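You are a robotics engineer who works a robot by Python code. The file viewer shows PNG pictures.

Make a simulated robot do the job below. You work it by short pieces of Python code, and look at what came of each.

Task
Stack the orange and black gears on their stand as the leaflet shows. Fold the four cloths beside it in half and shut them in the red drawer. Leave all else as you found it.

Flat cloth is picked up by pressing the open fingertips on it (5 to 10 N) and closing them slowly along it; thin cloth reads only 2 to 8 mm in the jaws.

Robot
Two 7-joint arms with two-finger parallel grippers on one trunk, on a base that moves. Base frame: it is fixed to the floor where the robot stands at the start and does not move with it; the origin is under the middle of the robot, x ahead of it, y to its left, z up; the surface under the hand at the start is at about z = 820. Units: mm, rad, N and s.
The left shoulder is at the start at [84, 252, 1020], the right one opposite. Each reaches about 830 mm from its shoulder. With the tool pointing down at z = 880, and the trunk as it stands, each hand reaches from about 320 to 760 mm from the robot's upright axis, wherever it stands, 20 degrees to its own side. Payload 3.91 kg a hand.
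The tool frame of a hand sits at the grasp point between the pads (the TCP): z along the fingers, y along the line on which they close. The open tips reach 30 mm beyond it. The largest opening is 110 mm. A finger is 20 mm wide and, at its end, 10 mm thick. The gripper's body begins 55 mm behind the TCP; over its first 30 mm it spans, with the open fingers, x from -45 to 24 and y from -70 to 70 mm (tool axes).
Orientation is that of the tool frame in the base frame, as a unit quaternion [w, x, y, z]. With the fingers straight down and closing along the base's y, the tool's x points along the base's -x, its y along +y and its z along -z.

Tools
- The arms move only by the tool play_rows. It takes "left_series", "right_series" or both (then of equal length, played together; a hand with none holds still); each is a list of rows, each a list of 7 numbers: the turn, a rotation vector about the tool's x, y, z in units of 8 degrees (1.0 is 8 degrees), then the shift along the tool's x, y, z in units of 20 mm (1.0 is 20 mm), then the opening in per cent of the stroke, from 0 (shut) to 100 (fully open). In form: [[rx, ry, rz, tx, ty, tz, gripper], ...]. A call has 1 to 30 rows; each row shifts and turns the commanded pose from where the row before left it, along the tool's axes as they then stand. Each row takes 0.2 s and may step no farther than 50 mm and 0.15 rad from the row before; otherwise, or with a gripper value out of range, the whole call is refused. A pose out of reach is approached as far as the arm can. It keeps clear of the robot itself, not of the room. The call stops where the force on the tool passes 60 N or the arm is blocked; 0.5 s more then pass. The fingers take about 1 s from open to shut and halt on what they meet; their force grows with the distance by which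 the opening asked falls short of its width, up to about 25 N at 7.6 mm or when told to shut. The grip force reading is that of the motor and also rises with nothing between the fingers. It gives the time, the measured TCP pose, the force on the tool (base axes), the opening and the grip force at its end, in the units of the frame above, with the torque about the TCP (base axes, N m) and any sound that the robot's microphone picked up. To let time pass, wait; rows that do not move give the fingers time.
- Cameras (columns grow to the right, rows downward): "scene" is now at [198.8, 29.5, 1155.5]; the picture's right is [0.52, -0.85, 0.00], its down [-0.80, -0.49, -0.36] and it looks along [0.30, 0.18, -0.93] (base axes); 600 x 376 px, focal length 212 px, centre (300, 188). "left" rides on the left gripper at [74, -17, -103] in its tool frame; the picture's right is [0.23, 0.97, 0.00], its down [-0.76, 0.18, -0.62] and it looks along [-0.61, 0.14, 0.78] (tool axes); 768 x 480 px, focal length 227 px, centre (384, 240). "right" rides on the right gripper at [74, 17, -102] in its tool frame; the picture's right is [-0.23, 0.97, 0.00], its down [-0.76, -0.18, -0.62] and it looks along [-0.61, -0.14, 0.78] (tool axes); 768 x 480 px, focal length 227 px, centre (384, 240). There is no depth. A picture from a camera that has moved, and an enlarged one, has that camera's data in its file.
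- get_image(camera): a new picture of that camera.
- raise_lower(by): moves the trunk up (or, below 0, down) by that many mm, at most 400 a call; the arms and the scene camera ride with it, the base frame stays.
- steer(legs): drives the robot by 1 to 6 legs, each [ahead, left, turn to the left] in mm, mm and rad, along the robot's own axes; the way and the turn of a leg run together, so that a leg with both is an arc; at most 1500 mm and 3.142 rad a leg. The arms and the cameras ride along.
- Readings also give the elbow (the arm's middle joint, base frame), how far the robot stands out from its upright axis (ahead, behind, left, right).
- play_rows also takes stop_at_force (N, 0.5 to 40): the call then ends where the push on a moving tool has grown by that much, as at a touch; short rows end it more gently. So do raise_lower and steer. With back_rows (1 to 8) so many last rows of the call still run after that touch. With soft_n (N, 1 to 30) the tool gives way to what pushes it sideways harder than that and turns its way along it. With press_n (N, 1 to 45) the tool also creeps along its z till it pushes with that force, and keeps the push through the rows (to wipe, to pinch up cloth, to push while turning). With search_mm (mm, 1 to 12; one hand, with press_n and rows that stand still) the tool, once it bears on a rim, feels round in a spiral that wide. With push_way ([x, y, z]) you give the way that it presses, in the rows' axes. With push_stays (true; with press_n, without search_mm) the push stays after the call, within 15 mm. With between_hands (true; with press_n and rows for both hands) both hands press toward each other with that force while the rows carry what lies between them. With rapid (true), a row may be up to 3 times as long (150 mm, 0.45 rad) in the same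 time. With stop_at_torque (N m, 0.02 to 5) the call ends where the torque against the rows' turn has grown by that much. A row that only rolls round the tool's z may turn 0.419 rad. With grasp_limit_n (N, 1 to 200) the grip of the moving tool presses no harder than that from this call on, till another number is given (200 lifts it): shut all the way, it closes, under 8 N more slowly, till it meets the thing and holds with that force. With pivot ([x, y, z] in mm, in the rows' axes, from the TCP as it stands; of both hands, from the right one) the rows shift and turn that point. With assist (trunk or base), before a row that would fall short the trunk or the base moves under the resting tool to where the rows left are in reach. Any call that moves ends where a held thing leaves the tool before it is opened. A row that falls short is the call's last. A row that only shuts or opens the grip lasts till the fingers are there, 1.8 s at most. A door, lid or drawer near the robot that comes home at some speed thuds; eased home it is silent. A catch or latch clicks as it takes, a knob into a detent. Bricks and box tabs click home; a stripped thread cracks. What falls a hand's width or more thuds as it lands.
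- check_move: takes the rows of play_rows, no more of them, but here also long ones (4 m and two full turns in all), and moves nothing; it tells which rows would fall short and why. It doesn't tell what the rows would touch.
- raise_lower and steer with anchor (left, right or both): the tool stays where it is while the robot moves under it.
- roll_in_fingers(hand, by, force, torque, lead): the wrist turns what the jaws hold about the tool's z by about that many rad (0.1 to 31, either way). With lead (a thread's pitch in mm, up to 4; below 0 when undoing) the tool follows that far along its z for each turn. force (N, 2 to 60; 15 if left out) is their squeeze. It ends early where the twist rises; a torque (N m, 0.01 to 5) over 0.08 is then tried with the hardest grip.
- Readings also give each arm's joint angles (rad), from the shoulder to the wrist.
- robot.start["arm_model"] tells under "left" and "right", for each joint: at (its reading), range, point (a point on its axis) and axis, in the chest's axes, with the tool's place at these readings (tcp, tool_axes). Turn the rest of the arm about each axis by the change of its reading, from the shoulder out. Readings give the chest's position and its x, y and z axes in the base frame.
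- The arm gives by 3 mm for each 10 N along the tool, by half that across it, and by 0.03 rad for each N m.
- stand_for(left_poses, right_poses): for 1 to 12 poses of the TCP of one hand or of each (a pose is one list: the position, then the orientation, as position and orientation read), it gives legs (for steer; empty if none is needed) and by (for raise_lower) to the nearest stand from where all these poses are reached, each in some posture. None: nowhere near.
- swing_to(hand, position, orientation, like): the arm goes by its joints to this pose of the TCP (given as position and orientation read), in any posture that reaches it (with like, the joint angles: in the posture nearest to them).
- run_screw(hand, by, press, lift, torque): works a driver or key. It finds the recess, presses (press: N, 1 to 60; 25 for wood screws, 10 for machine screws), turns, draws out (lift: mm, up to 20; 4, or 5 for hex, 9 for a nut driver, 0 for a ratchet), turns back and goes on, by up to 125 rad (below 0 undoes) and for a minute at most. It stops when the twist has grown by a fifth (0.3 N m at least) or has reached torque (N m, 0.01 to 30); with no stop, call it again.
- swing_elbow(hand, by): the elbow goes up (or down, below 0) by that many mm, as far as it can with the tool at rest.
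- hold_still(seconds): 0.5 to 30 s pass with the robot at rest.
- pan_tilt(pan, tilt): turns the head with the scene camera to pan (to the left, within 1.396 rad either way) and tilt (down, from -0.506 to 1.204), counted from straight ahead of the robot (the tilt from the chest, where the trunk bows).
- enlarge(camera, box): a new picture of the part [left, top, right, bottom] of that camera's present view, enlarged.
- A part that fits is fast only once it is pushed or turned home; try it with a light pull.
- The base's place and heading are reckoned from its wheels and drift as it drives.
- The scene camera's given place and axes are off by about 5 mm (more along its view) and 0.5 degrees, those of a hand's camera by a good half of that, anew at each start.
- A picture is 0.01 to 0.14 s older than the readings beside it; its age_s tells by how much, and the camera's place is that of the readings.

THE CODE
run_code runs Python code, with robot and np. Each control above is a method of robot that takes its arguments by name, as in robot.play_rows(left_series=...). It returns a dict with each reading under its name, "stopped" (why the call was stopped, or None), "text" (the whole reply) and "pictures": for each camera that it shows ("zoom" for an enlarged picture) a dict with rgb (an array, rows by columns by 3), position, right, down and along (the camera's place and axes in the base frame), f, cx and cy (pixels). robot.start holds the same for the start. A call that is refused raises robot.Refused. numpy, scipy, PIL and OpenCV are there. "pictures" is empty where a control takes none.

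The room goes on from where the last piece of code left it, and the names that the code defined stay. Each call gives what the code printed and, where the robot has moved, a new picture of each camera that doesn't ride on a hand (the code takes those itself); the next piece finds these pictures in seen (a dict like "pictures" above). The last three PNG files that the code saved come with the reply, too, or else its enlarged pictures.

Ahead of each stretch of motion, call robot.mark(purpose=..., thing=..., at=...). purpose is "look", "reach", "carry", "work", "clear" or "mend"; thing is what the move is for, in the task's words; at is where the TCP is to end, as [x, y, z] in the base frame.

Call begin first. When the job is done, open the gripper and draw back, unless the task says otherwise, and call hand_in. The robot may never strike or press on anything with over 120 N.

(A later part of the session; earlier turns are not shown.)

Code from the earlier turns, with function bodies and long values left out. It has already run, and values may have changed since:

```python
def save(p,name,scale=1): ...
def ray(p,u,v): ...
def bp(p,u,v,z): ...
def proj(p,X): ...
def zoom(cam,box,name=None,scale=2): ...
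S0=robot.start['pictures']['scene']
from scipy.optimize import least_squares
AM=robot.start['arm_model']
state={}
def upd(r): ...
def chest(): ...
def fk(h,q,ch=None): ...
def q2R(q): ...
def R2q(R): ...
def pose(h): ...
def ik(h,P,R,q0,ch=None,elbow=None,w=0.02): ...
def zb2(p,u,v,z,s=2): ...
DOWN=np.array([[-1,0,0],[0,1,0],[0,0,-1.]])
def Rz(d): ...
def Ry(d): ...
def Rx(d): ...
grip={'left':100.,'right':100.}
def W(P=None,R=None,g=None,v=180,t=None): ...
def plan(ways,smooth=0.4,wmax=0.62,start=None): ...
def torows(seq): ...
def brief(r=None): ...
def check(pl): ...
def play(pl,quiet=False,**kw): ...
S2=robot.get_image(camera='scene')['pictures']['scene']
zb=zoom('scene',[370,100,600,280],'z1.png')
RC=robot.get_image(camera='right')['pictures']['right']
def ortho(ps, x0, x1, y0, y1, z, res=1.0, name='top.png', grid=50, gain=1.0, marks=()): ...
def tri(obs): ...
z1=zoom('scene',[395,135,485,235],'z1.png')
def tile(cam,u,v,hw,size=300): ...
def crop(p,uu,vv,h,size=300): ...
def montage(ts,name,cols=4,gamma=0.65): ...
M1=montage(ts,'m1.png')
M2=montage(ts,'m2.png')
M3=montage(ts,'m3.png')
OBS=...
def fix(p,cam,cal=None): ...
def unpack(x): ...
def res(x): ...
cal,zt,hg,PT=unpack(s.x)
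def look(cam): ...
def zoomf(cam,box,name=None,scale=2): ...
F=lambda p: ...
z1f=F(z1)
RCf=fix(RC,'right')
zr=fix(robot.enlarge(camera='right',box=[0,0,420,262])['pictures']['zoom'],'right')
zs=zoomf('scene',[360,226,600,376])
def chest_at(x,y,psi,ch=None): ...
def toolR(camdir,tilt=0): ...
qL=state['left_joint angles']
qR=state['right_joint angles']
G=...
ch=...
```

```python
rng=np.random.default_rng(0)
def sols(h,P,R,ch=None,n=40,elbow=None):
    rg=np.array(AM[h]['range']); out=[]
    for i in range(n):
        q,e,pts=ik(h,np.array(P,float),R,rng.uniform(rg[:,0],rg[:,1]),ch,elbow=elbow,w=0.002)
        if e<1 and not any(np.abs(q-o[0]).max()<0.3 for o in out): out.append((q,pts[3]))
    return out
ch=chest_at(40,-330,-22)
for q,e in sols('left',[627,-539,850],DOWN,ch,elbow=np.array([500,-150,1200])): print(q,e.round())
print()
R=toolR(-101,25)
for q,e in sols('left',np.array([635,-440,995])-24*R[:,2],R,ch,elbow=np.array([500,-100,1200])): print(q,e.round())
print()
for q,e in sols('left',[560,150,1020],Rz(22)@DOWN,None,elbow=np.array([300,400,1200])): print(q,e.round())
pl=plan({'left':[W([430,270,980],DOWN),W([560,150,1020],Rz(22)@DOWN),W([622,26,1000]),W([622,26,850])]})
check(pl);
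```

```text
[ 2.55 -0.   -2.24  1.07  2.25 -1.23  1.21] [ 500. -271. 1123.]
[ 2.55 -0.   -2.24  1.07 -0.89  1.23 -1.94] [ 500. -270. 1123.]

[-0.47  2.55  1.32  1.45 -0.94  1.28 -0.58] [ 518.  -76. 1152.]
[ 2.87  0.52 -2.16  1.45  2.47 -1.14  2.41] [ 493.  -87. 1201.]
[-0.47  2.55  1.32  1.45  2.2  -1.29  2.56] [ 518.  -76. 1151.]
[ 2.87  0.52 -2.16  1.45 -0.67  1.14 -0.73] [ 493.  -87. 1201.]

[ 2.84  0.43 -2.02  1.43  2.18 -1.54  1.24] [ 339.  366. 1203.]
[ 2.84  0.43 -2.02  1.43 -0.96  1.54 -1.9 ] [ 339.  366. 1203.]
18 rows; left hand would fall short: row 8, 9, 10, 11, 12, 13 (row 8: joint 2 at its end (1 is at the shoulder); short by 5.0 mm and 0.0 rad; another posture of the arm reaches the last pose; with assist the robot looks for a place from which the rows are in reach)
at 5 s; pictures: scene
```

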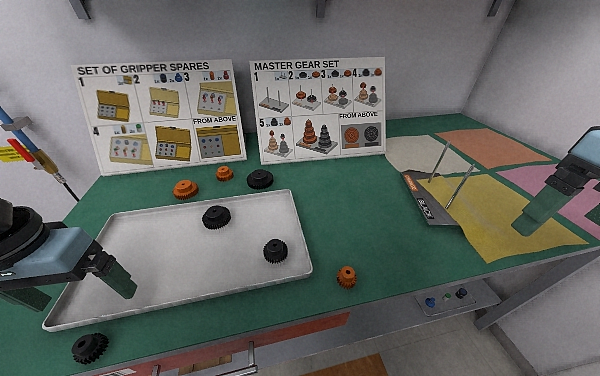

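```python
P1=np.array([440,280,1010.]); q1,e,_=ik('left',P1,DOWN,qL); print(q1,e)
PL=np.array([560,150,1020.]); RL=Rz(22)@DOWN
q2,e,pts=ik('left',PL,RL,[2.5,0.5,-1.7,1.43,1.9,-1.6,1.2]); print(q2,e,pts[3])
for t in np.linspace(0,1,9):
    p,A,pts=fk('left',q1+(q2-q1)*t); print(round(t,2),p.round(),A[:,2].round(2),pts[3].round())
```

```text
[ 0.21  2.37  0.64  1.99  2.27 -1.37  0.76] 0.00020041330676825385
[ 2.63  0.48 -1.69  1.43  1.95 -1.72  1.34] 5.9035185882067794e-05 [ 362.92  380.33 1152.24]
0.0 [ 440.  280. 1010.] [-0. -0. -1.] [ 202.  472. 1242.]
0.12 [ 435.  385. 1034.] [ 0.12 -0.13 -0.98] [ 129.  529. 1202.]
0.25 [ 424.  452. 1016.] [ 0.19 -0.3  -0.93] [  91.  567. 1132.]
0.38 [434. 466. 974.] [ 0.21 -0.48 -0.85] [  98.  584. 1054.]
0.5 [467. 427. 939.] [ 0.14 -0.61 -0.78] [148. 579. 996.]
0.62 [508. 353. 929.] [ 0.01 -0.65 -0.76] [223. 553. 976.]
0.75 [538. 267. 945.] [-0.1  -0.56 -0.82] [ 298.  508. 1001.]
0.88 [552. 194. 976.] [-0.12 -0.33 -0.94] [ 350.  449. 1066.]
1.0 [ 560.  150. 1020.] [-0. -0. -1.] [ 363.  380. 1152.]
at 5 s; pictures: none, as the robot has not moved
```

```python
robot.mark(purpose="reach", thing="yellow cloth lying over the gear stand", at=[627,-539,860])
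pl=plan({'left':[W([430,278,960],DOWN,70),W(P1,DOWN,42)],'right':[W([410,-280,1005],Rz(10)@DOWN,70),W([450,-130,1010],Rz(22)@DOWN,42)]})
c=check(pl)
if c['every row is in reach']:
    play(pl)
    r=upd(robot.swing_to(hand='left',position=PL.tolist(),orientation=R2q(RL),like=[float(x) for x in q2])); brief(r); print(state['stands out'])
```

```text
10 rows; every row is in reach
at 5 s; pictures: scene
```

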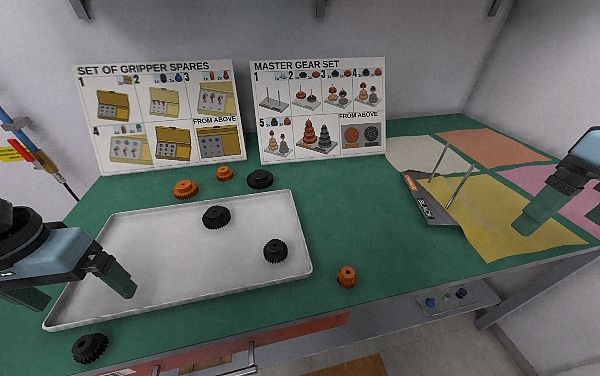

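```python
def ok(c): return 'every row is in reach' in c['text'] and 'short' not in c['text']
r=play(pl)
if not r['stopped']:
    r=upd(robot.swing_to(hand='left',position=PL.tolist(),orientation=R2q(RL),like=[float(x) for x in q2])); brief(r); print(state['stands out'])
```

```text
left [ 439.8  280.3 1010.1] F [-0.1  0.1  0. ] open 46.2 gf 0.0 elb [ 204.   475.1 1237.1] q [0.2, 2.35, 0.66, 1.98, 2.26, -1.39, 0.76]
right [ 451.1 -129.3 1009.7] F [ 0.1  0.  -0.2] open 46.2 gf 0.1 elb [ 361.9 -412.  1113.9] q [2.48, 0.59, -1.39, 1.88, -1.21, 1.82, -2.16]
base [-2.5, -0.5, 0.002] chest [67.6, 0.0, 1030.7] t 7.2 stopped None
  > left joints allow a turn about the tool's z of: [4.014, -2.443]
  > right joints allow a turn about the tool's z of: [5.236, -0.873]
left [ 559.7  149.2 1020.4] F [ 0.2 -0.2 -0.5] open 46.2 gf 0.1 elb [ 363.9  380.  1149.1] q [2.61, 0.48, -1.66, 1.44, 1.94, -1.74, 1.35]
right [ 451.  -129.6 1009.6] F [-0.4  0.  -0.4] open 46.2 gf 0.1 elb [ 361.  -411.7 1116. ] q [2.49, 0.59, -1.4, 1.88, -1.21, 1.81, -2.16]
base [-2.5, -0.5, 0.002] chest [67.2, -0.1, 1032.0] t 13.1 stopped None
[610.0, 320.0, 450.0, 480.0]
at 13 s; pictures: scene
```

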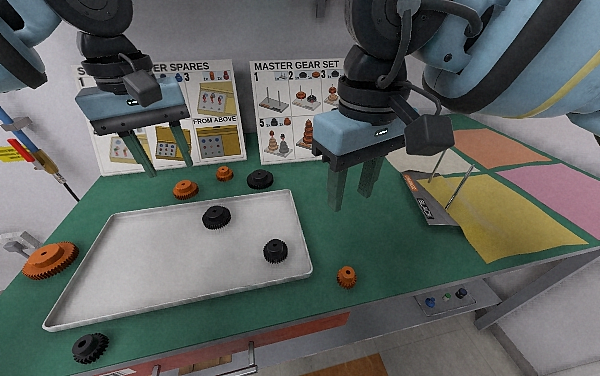

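```python
S3=look('scene')
ts=[fix(tile('scene',*a),'scene') for a in [(48,258,30),(252,358,18),(156,358,18),(340,320,20)]]
M4=montage(ts,'m1.png')
LC1=look('left'); RC1=look('right'); save(LC1,'left.png',1.5); save(RC1,'right.png',1.5)
```

```text
at 13 s; pictures: m1.png, left.png, right.png
```

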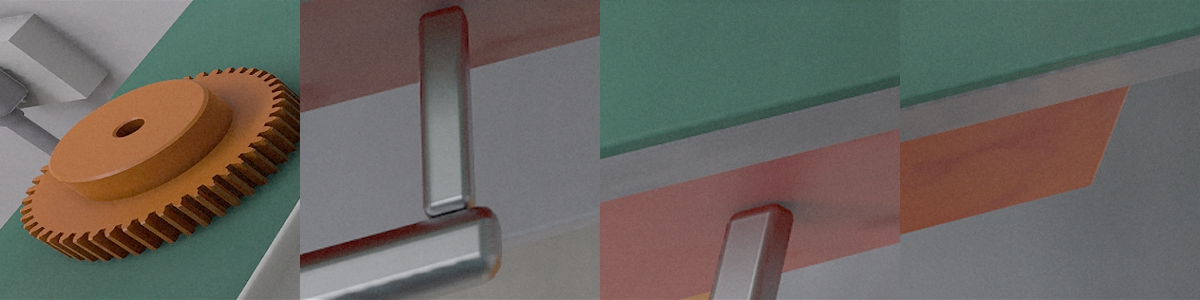

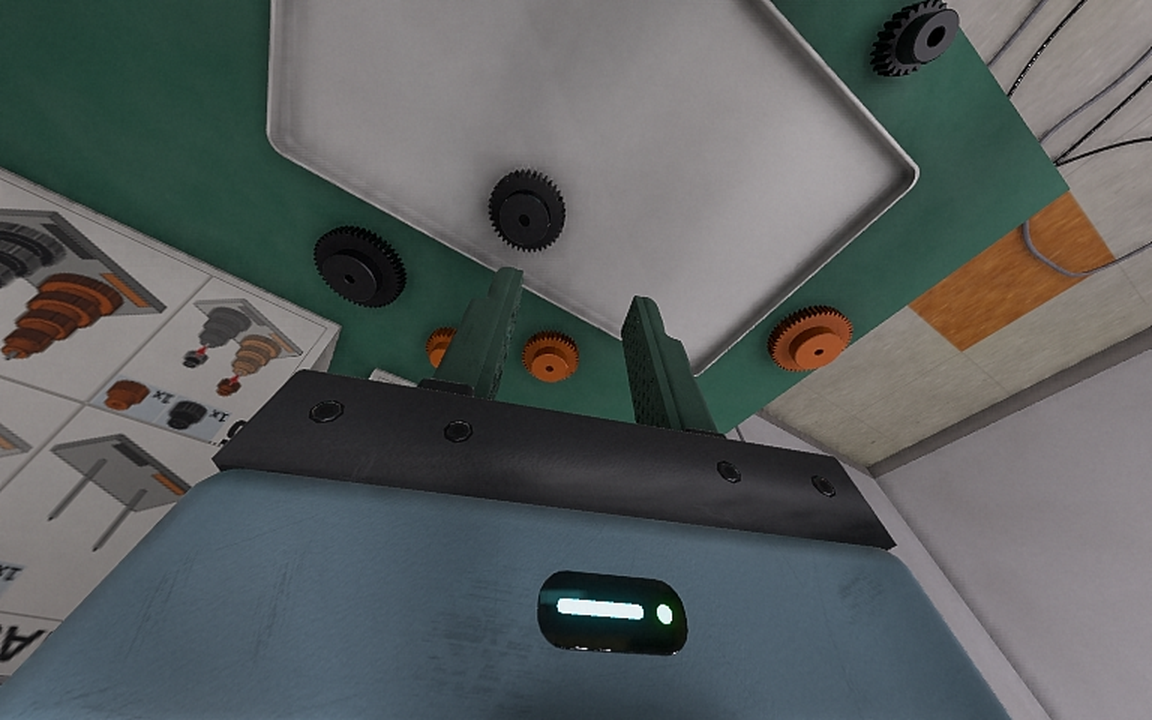

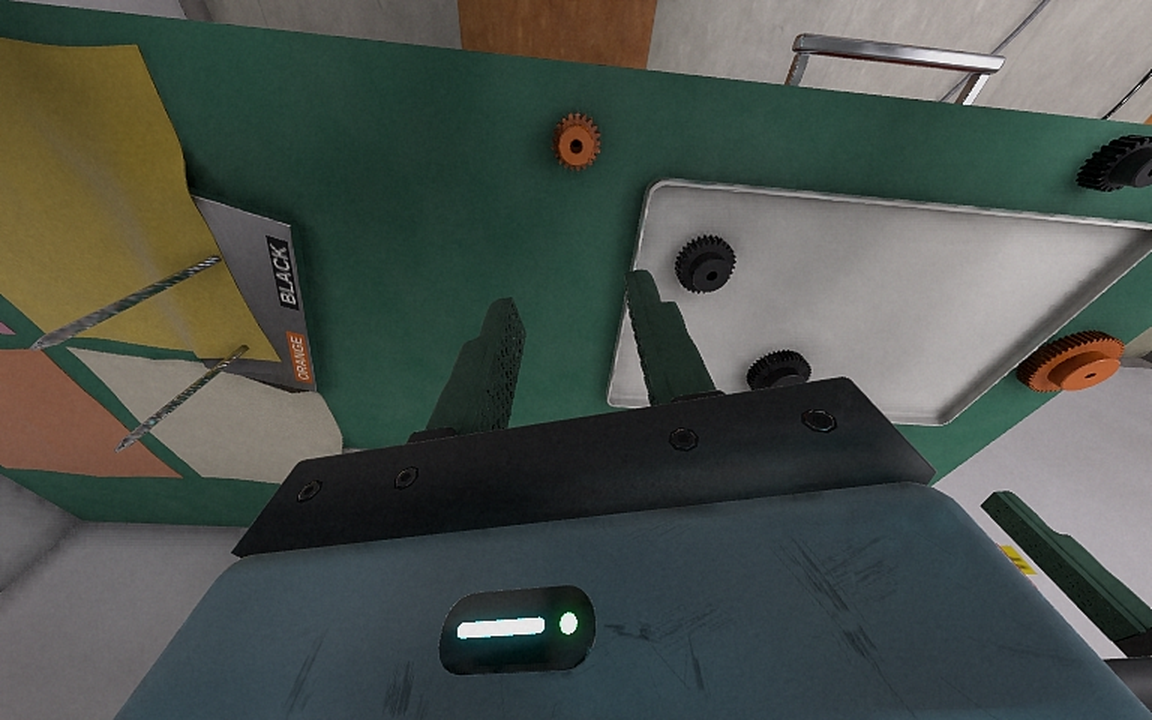

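```python
ts=[tile('left',*a) for a in [(233,186,30),(349,147,30),(366,246,30),(546,235,30),(623,30,30)]]+[tile('right',*a) for a in [(384,98,30),(474,184,30),(726,250,30),(194,150,30),(36,226,30),(84,294,30),(540,34,30),(660,46,30),(155,200,45)]]+[tile('scene',*a) for a in [(48,258,30),(462,155,22)]]
M5=montage(ts,'m1.png')
```

```text
at 13 s; pictures: m1.png
```

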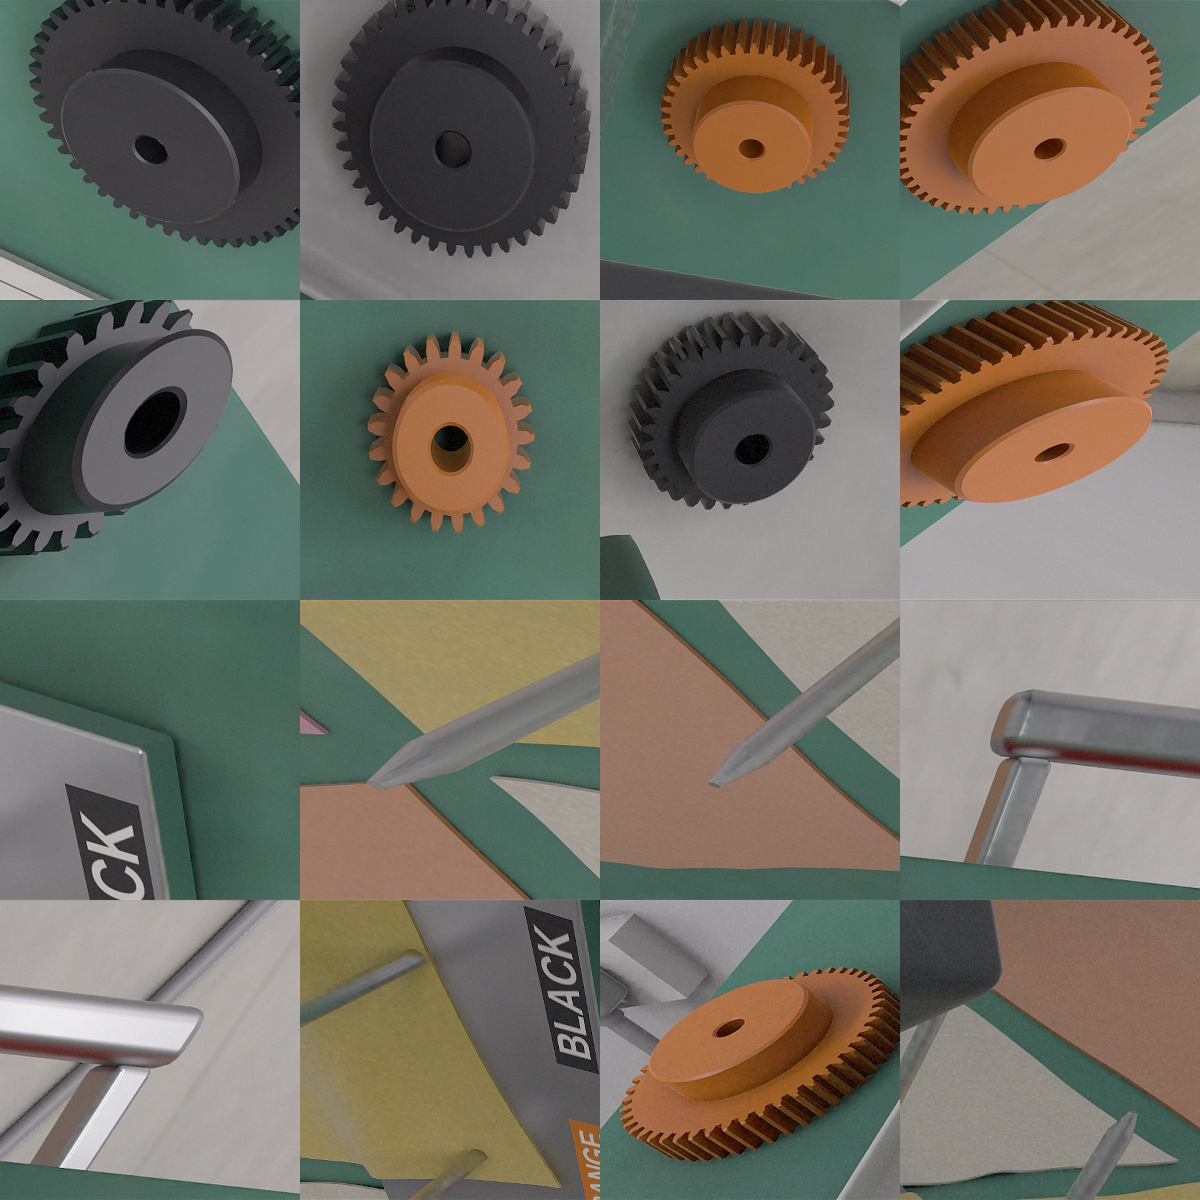

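```python
OBS+=[('b1','left',M5[0],150,149),('b2','left',M5[1],453,149),('o2','left',M5[2],751,149),('o1','left',M5[3],1049,148),('b4','left',M5[4],155,421),
('o4','right',M5[5],451,448),('b3','right',M5[6],753,449),('o1','right',M5[7],1054,452),('pc','right',M5[8],142,750),('tb','right',M5[9],372,784),('to','right',M5[10],715,785),
('o1','scene',M5[14],730,1026),('tb','scene',M5[15],1134,1113),('to','scene',z1,674/2,41/2)]
names=sorted(set(o[0] for o in OBS))
groups=sorted(set((o[1],tuple(np.round(o[2]['position']))) for o in OBS))
def res2(x):
    cal,zt,hg,P=unpack(x); e=[]; off=x[20+3*len(names):].reshape(-1,3)
    for n,c,p,u,v in OBS:
        q=fix(p,c,cal); o,d=ray(q,u,v); w=P[n]-o-off[groups.index((c,tuple(np.round(p['position']))))]; e+=list(np.cross(d,w)/(0.4+0.001*np.linalg.norm(w)))
    e+=list(cal['scene']/[4,4,6,.4,.4,.4])+list(cal['left']/[2,2,2,.3,.3,.3])+list(cal['right']/[2,2,2,.3,.3,.3])
    for g,o in zip(groups,off): e+=list(o/(0.5 if g[0]=='scene' else 2.0))
    for n in names:
        if n in('b1','b4','o1','o2','o3','o4'): e.append((P[n][2]-zt-hg)/0.3)
        if n in('b2','b3'): e.append((P[n][2]-zt-hg-2)/1.5)
        if n in('yNL','yNR'): e.append((P[n][2]-zt-2)/1)
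        if n=='tc': e.append((P[n][2]-zt)/0.5)
    e.append((P['tb'][2]-P['to'][2])/0.3)
    return np.array(e)
x0=np.concatenate([np.zeros(18),[819,31]]+[PT.get(n,np.array({'o1':[535,412,850.],'tb':[536,-421,962.],'to':[635,-440,962.]}.get(n,[0,0,0]))) for n in names]+[np.zeros(3*len(groups))])
s=least_squares(res2,x0); cal,zt,hg,PT=unpack(s.x)
print(s.cost,cal,zt,hg); print([(g[0],o) for g,o in zip(groups,s.x[20+3*len(names):].reshape(-1,3))])
for n in names: print(n,PT[n])
CAL={k:v.copy() for k,v in cal.items()}
print('handle right post/bar',tri([(M4[1],447,208),(fix(M5[11],'right'),1026,760)]))
def goto(x,y,psi,**kw):
    bx,by,bh=state['robot x, y, heading']; d=Rz(-np.degrees(bh))[:2,:2]@np.array([x-bx,y-by]); th=np.radians(psi)-bh
    V=np.eye(2) if abs(th)<1e-4 else np.array([[np.sin(th),-(1-np.cos(th))],[1-np.cos(th),np.sin(th)]])/th
    a=np.linalg.solve(V,d); r=upd(robot.steer(legs=[[float(a[0]),float(a[1]),float(th)]],**kw)); brief(r); print(state['stands out']); return r
robot.mark(purpose="reach", thing="yellow cloth lying over the gear stand", at=[627,-539,860])
goto(40,-330,-22)
```

```text
16.32123673954728 {'scene': array([ 8.82, -3.35, -3.44,  0.07, -0.04,  0.03]), 'left': array([-1.46,  1.11,  1.02, -0.07, -0.25, -0.6 ]), 'right': array([ 2.72,  0.83,  0.71, -0.37,  0.1 ,  0.09])} 818.9072369869306 29.851083079223415
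[('left', array([ 1.21, -0.78, -0.34])), ('left', array([ 0.66, -0.04,  0.23])), ('right', array([ 1.12,  1.2 , -0.15])), ('right', array([-0.33,  1.  ,  0.61])), ('right', array([ 0.75,  0.52, -0.5 ])), ('scene', array([-0.07,  0.24, -0.1 ])), ('scene', array([-0.04, -0.46, -0.01])), ('scene', array([-0.11,  0.1 ,  0.11]))]
b1 [723.44  19.08 848.73]
b2 [590.33 118.38 851.71]
b3 [480.98  -9.65 851.96]
b4 [362.82 259.97 848.75]
o1 [529.49 421.53 848.77]
o2 [706.14 215.7  848.71]
o3 [761.55 121.46 848.71]
o4 [ 408.16 -132.82  848.79]
pc [ 498.97 -352.01  831.44]
tb [ 536.26 -421.56  959.97]
tc [324.57 456.95 818.96]
to [ 634.63 -440.67  959.97]
yNL [ 399.   -413.11  820.8 ]
yNR [ 408.16 -663.7   820.82]
handle right post/bar (array([329.9 ,  48.67, 727.19]), [1.6, 1.6])
left [ 617.5 -415.2 1020.2] F [ 0.6 -0.3 -0.3] open 46.2 gf 0.0 elb [ 526.1 -127.1 1149. ] q [2.61, 0.48, -1.66, 1.44, 1.94, -1.74, 1.35]
right [ 408.9 -631.  1009.7] F [-0.2 -0.2 -0.2] open 46.2 gf 0.0 elb [ 216.  -856.9 1115.9] q [2.49, 0.59, -1.4, 1.88, -1.21, 1.81, -2.16]
base [41.8, -336.4, -0.397] chest [105.2, -363.0, 1031.9] t 16.6 stopped None
[610.0, 320.0, 450.0, 480.0]
at 17 s; pictures: scene
```

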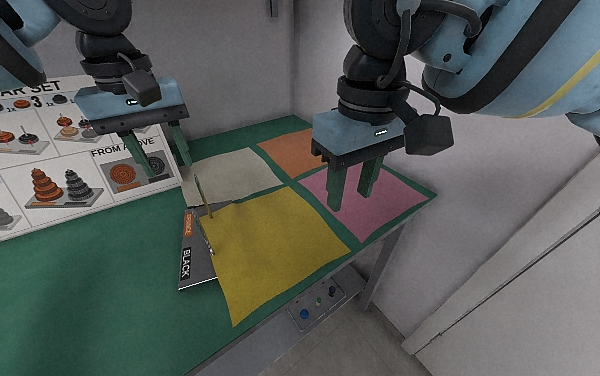

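```python
S4=look('scene'); LC2=look('left'); RC2=look('right')
def tiles_at(cam,p,Xs,hw): 
    return [fix(tile(cam,*proj(p,X),hw),cam) for X in Xs]
ts=tiles_at('scene',S4,[PT['pc'],PT['tb'],PT['to'],PT['yNL'],PT['yNR'],[657,-660,821],[655,-418,833],[590,-430,832]],20)+tiles_at('left',LC2,[PT['pc'],PT['tb'],PT['to'],[657,-660,821]],30)
M6=montage(ts,'m1.png')
zc=zoomf('scene',[150,140,450,330])
ortho([S4,zc],360,760,-760,-320,821,res=0.45,gain=1.5)
save(LC2,'left.png',1.5)
```

```text
at 17 s; pictures: m1.png, top.png, left.png
```

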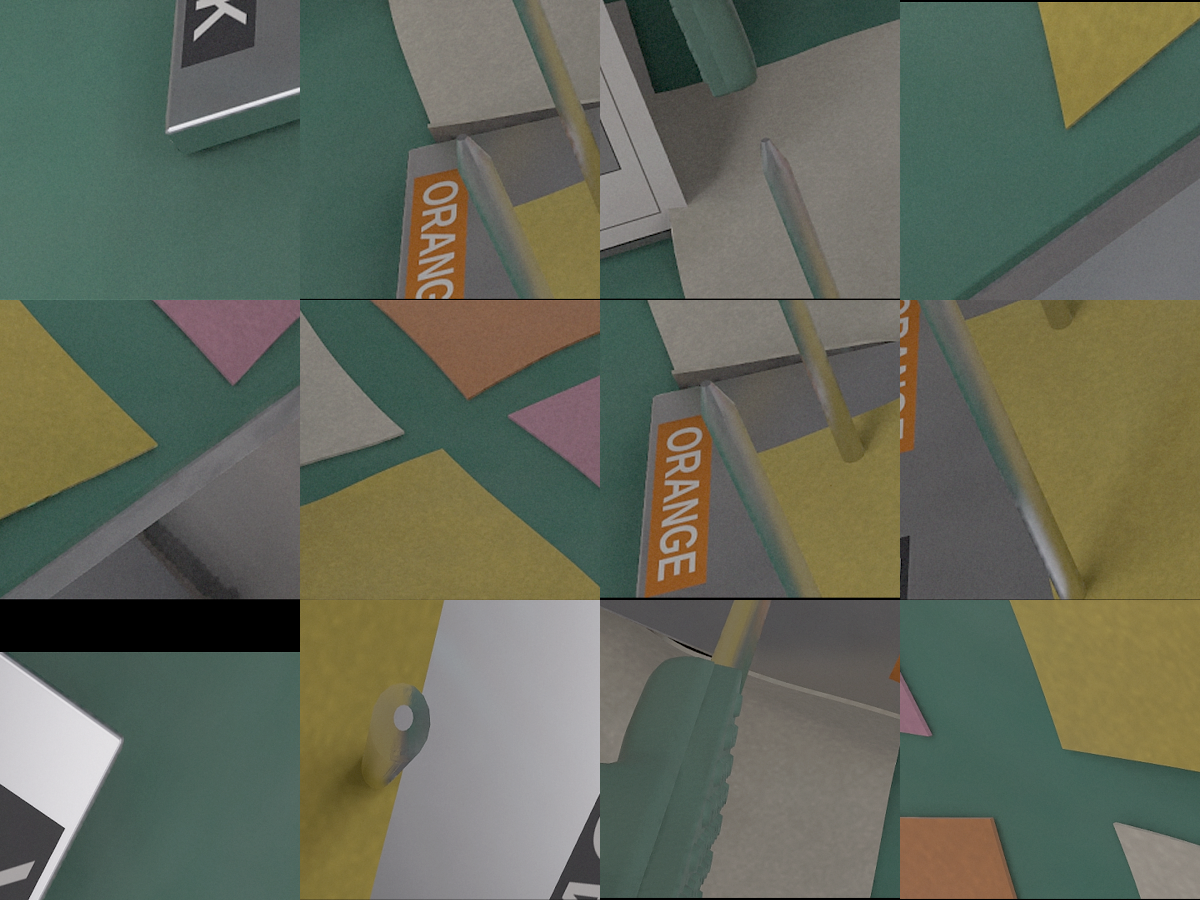

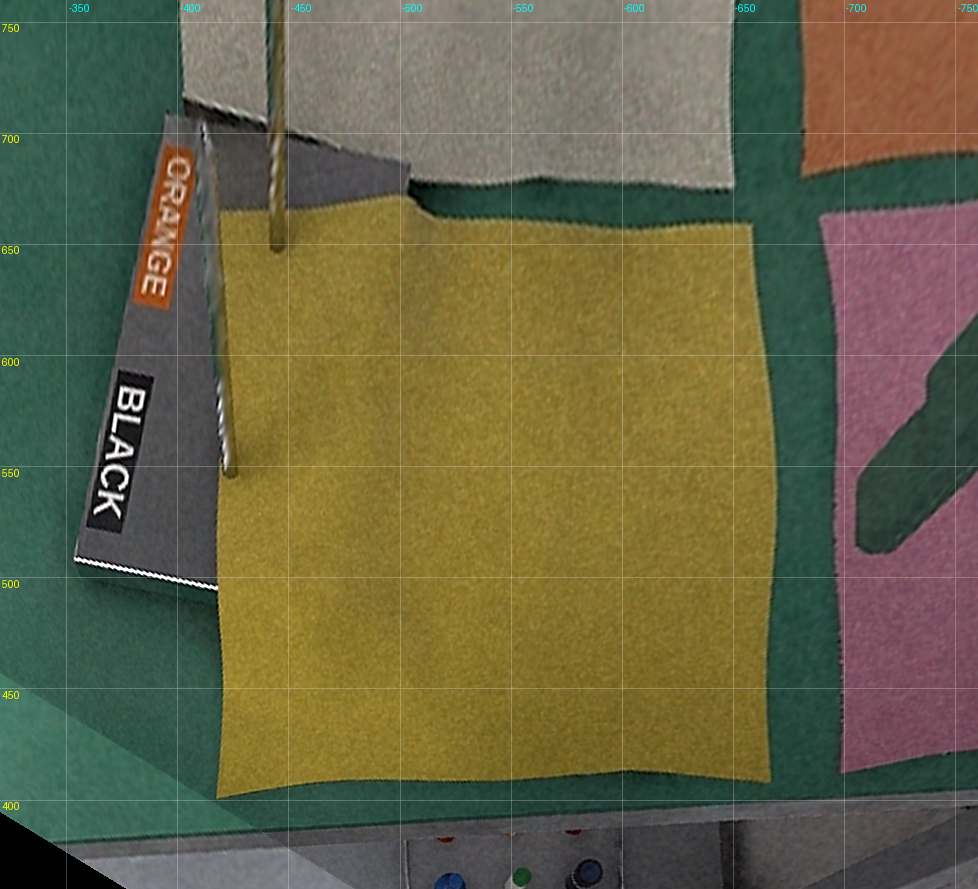

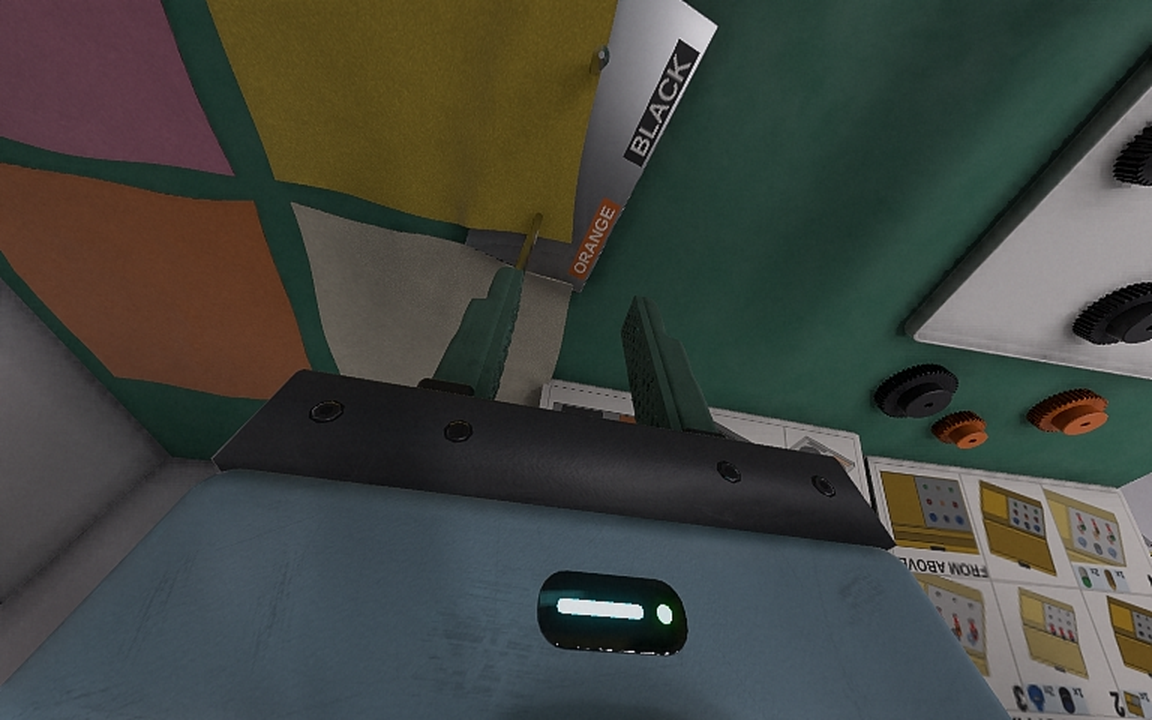

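```python
pl=plan({'left':[W([628,-540,1005],DOWN,42),W([628,-540,880],v=140)],'right':[W([440,-545,990],DOWN,42),W([442,-540,880],v=140)]})
c=check(pl)
if ok(c):
    r=play(pl)
    print(fk('left',state['left_joint angles'])[2].round())
    save(look('left'),'left.png',1.5); save(look('right'),'right.png',1.5); save(look('scene'),'scene.png',2)
```

```text
10 rows; every row is in reach
left [ 627.2 -540.8  880.4] F [ 0.  -0.1 -0.2] open 46.2 gf 0.1 elb [ 527.  -248.9 1080. ] q [2.37, 0.14, -1.76, 1.11, 1.81, -1.51, 1.33]
right [ 441.  -540.9  879.7] F [0.2 0.1 0.1] open 46.2 gf 0.1 elb [ 284.  -807.1 1059. ] q [2.29, 0.35, -1.55, 1.88, -1.44, 1.59, -2.01]
base [41.7, -336.7, -0.397] chest [104.9, -363.9, 1031.6] t 19.1 stopped None
  > left joints allow a turn about the tool's z of: [4.363, -1.745]
  > right joints allow a turn about the tool's z of: [5.236, -0.873]
[[ 191. -202. 1020.]
 [ 218. -138. 1020.]
 [ 312. -163. 1040.]
 [ 527. -249. 1080.]
 [ 578. -338. 1082.]
 [ 626. -541. 1070.]
 [ 626. -541. 1015.]]
at 19 s; pictures: scene, left.png, right.png, scene.png
```

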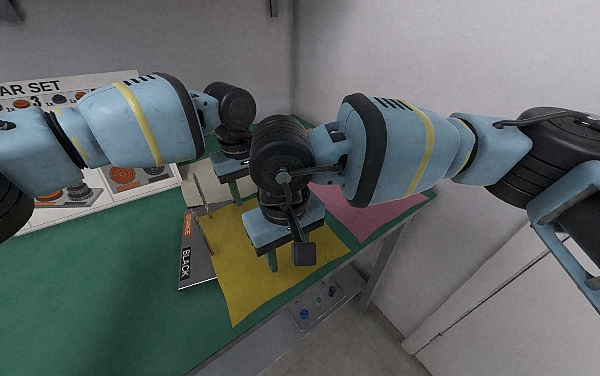

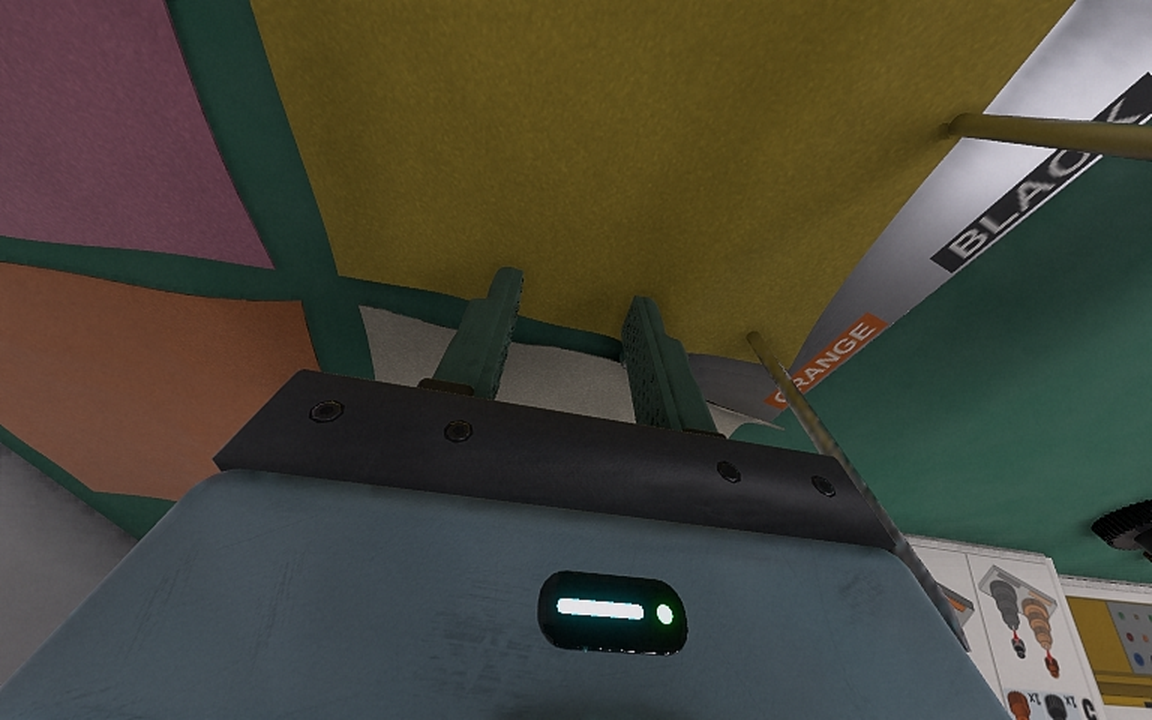

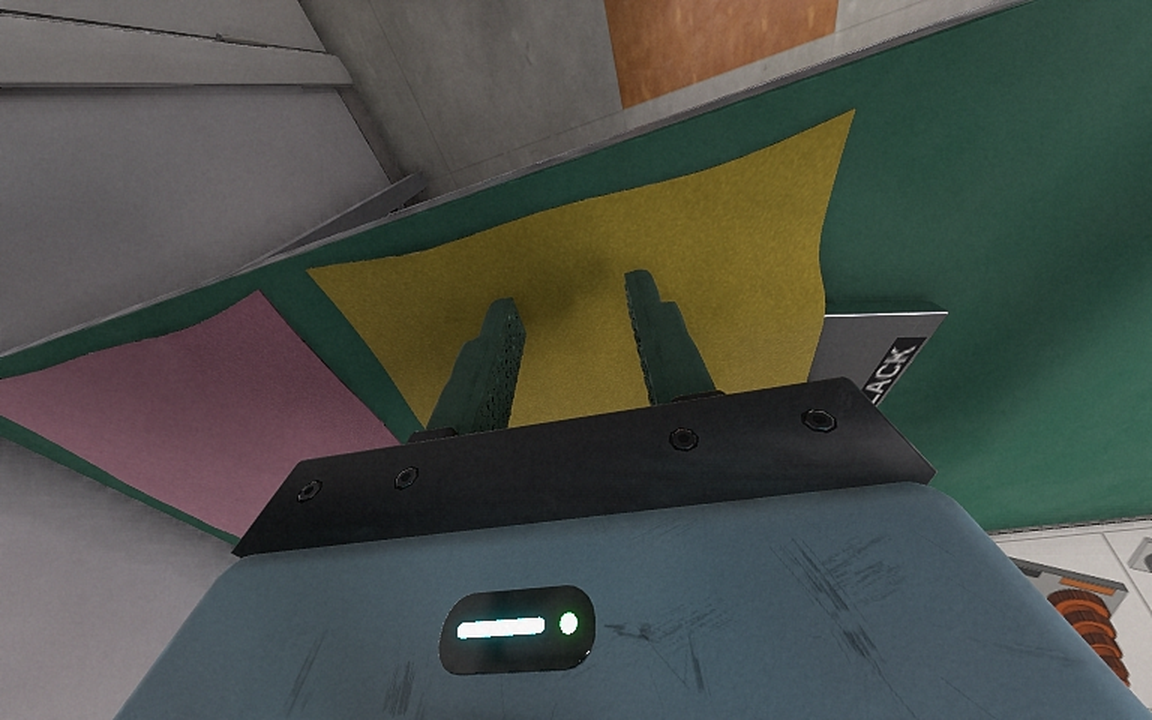

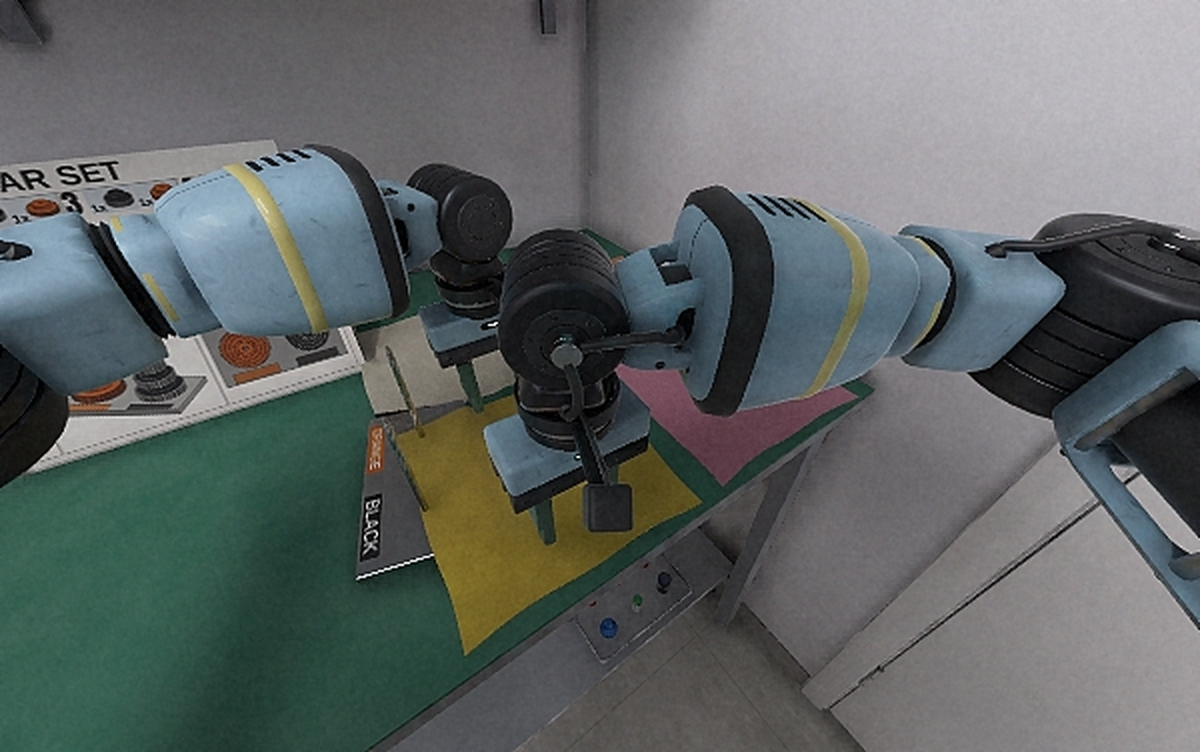

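```python
def pinch(hands,n=8,press=7,settle=5,**kw):
    rows={h+'_series':[[0,0,0,0,0,0,grip[h]]]*settle+[[0,0,0,0,0,0,round(float(g),1)] for g in np.linspace(grip[h],0,n+1)[1:]]+[[0,0,0,0,0,0,0]]*3 for h in hands}
    r=upd(robot.play_rows(**rows,press_n=press,**kw))
    for h in hands: grip[h]=0.
    brief(r); return r
r=play(plan({'left':[W([628,-540,854],DOWN,v=70)],'right':[W([442,-540,854],DOWN,v=70)]}))
robot.mark(purpose="work", thing="yellow cloth: pinch at its middle line", at=[628,-540,850])
if not r['stopped']: r=pinch(['left','right'],n=10)
save(look('left'),'left.png',1.5); save(look('right'),'right.png',1.5)
```

```text
left [ 627.9 -540.2  853.7] F [ 0.  -0.2  0.3] open 46.2 gf 0.0 elb [ 529.1 -249.8 1067. ] q [2.32, 0.14, -1.78, 1.1, 1.79, -1.48, 1.34]
right [ 442.1 -539.9  854.1] F [ 0.1  0.2 -0.1] open 46.2 gf 0.1 elb [ 285.8 -805.1 1049.9] q [2.26, 0.35, -1.6, 1.89, -1.5, 1.55, -2.0]
base [41.7, -336.7, -0.397] chest [104.2, -363.6, 1034.9] t 20.3 stopped None
  > left joints allow a turn about the tool's z of: [4.363, -1.745]
  > right joints allow a turn about the tool's z of: [5.061, -0.873]
left [ 627.8 -539.5  850.9] F [-0.6  2.5  6.5] open 0.0 gf 19.4 elb [ 529.  -249.  1063.9] q [2.31, 0.14, -1.77, 1.1, 1.78, -1.48, 1.34]
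right [ 442.3 -538.6  848.9] F [1.7 0.3 6.3] open 9.0 gf 23.5 elb [ 286.9 -804.8 1046.9] q [2.25, 0.34, -1.61, 1.89, -1.51, 1.54, -2.0]
base [41.8, -336.7, -0.397] chest [103.7, -363.1, 1035.0] t 26.1 stopped None
  > left_mean force: [-0.21, 2.09, 6.38]
  > right_mean force: [0.33, 0.34, 6.31]
  > left joints allow a turn about the tool's z of: [4.363, -1.745]
  > right joints allow a turn about the tool's z of: [5.061, -0.873]
at 26 s; pictures: scene, left.png, right.png
```

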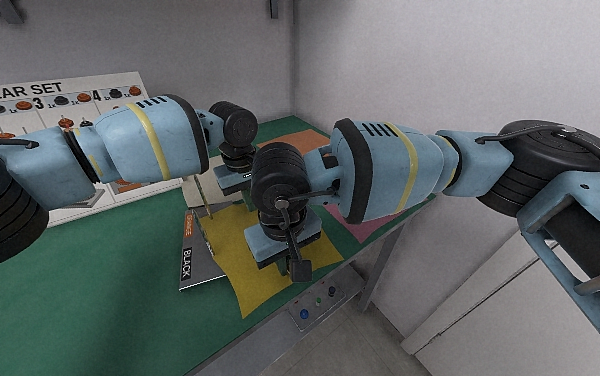

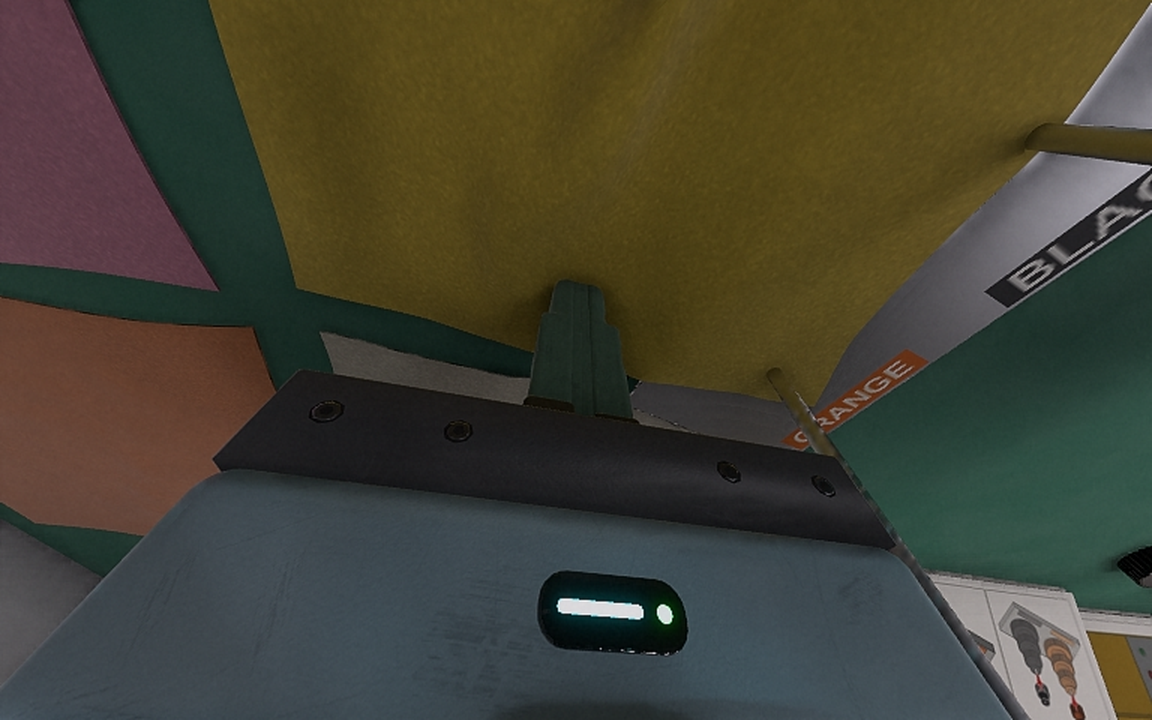

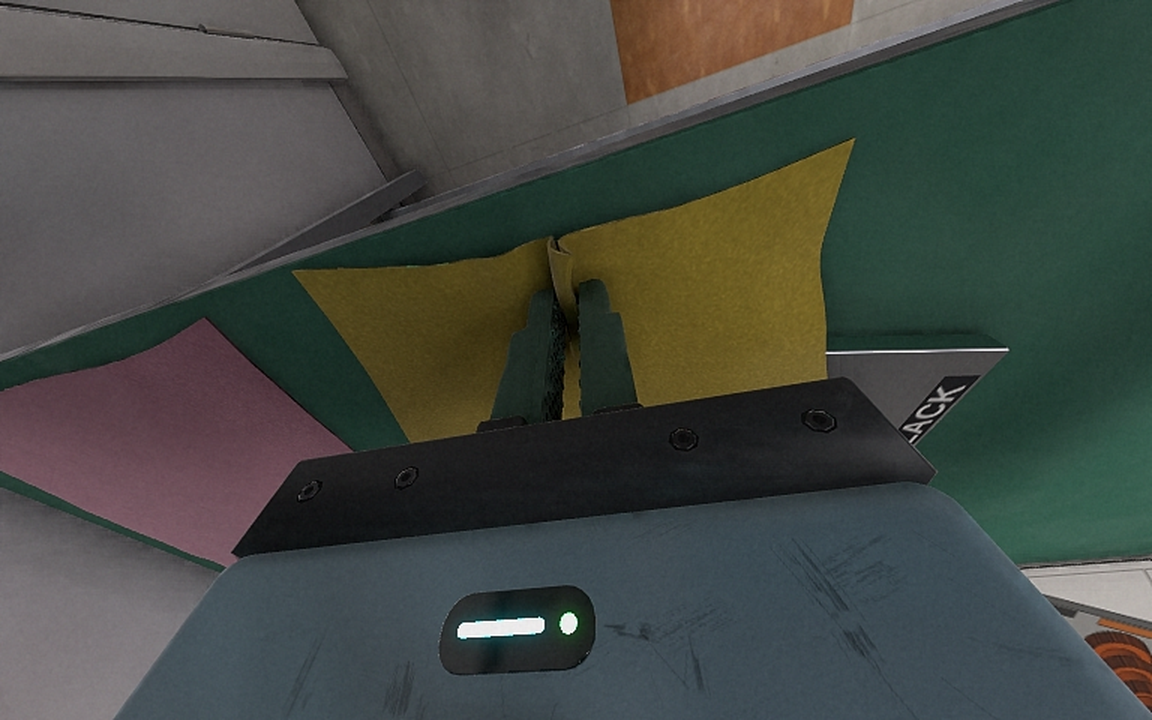

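```python
LC3=look('left'); RC3=look('right'); S5=look('scene')
ortho([LC3],500,720,-700,-380,821,res=0.3,gain=1.5,grid=20)
zoom('left',[300,130,600,318],'z1.png',1.5)
zoom('right',[320,140,440,215],'z2.png',1.5)
print(bp(LC3,297/1.5,288/1.5,821), bp(LC2,274/1.5,180/1.5,821), bp(LC3,811/1.5,403/1.5,833), bp(LC2,573/1.5,242/1.5,833))
print(bp(RC3,292/1.5,270/1.5,821),bp(RC3,855/1.5,139/1.5,821))
```

```text
[ 649.76 -658.27  821.  ] [ 656.29 -658.09  821.  ] [ 646.83 -416.94  833.  ] [ 646.79 -414.94  833.  ]
[ 400.18 -644.96  821.  ] [ 403.17 -435.32  821.  ]
at 26 s; pictures: top.png, z1.png, z2.png
```

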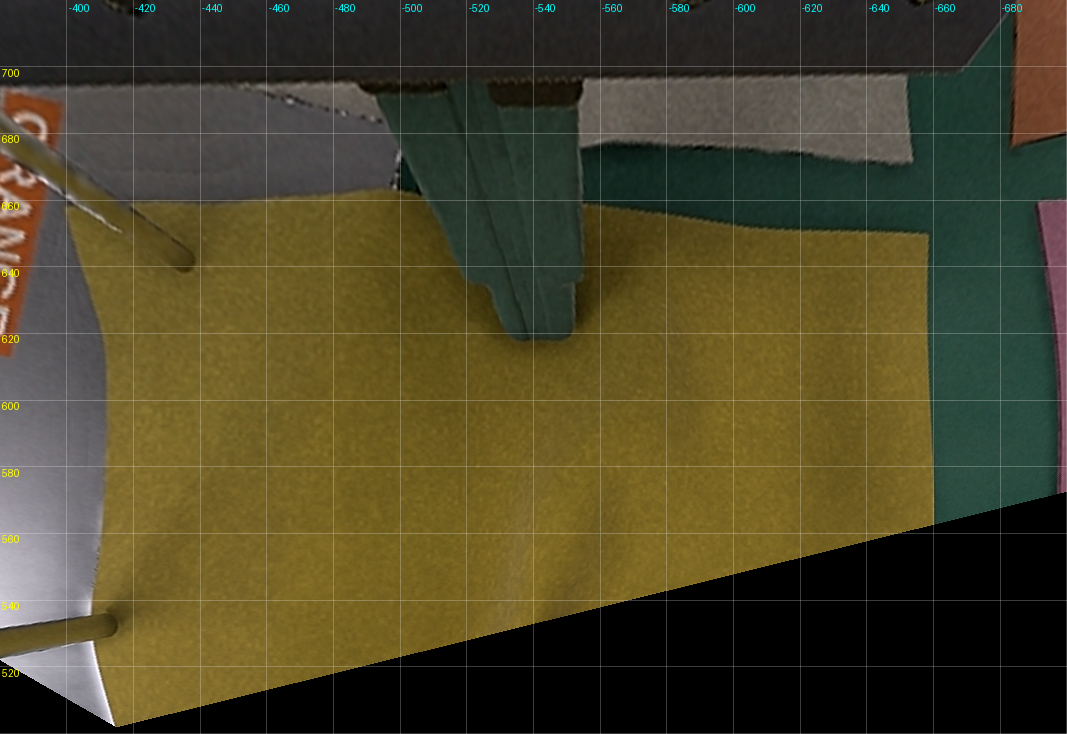

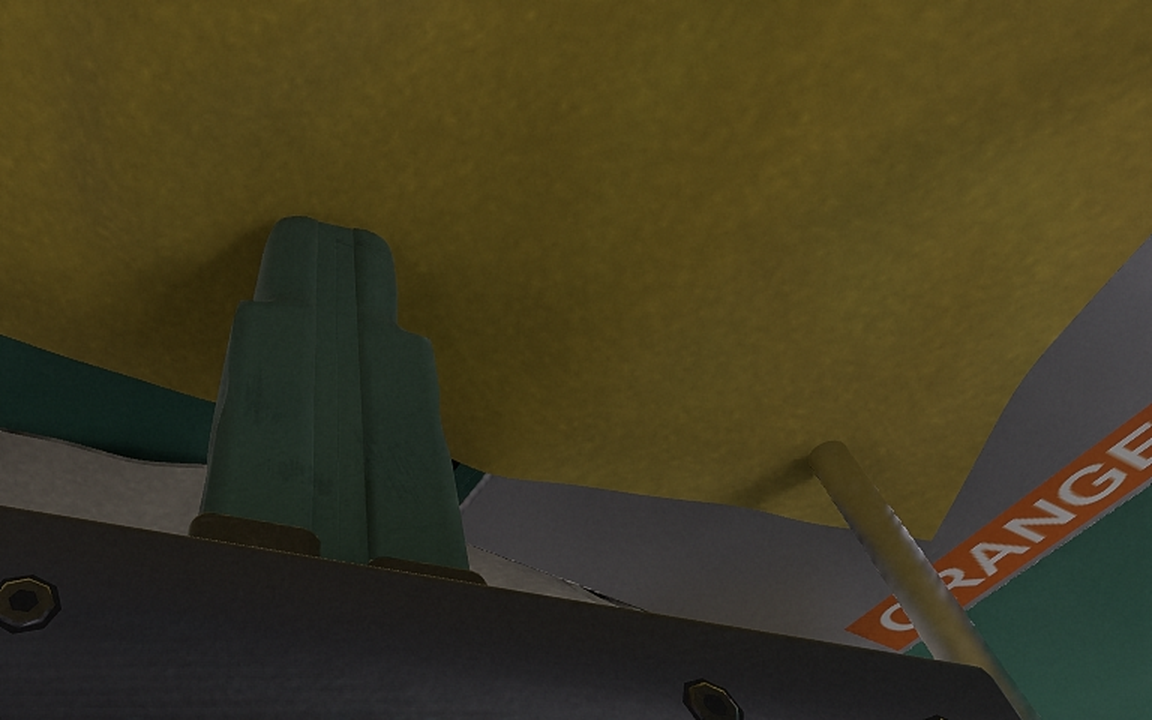

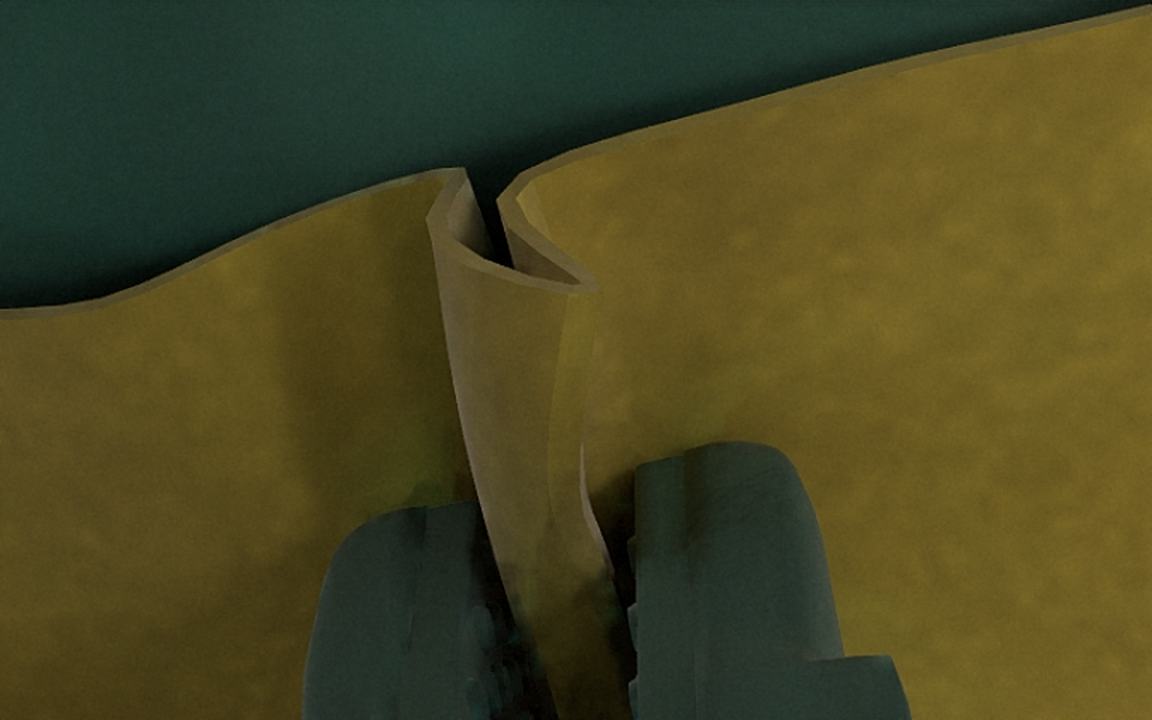

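```python
zoom('left',[600,20,768,170],'z1.png',1.5)
zoom('scene',[170,195,260,300],'z2.png',2)
print(state['left_torque'],state['right_torque'])
```

```text
[0.05, 0.01, 0.0] [0.07, 0.05, -0.01]
at 26 s; pictures: z1.png, z2.png
```

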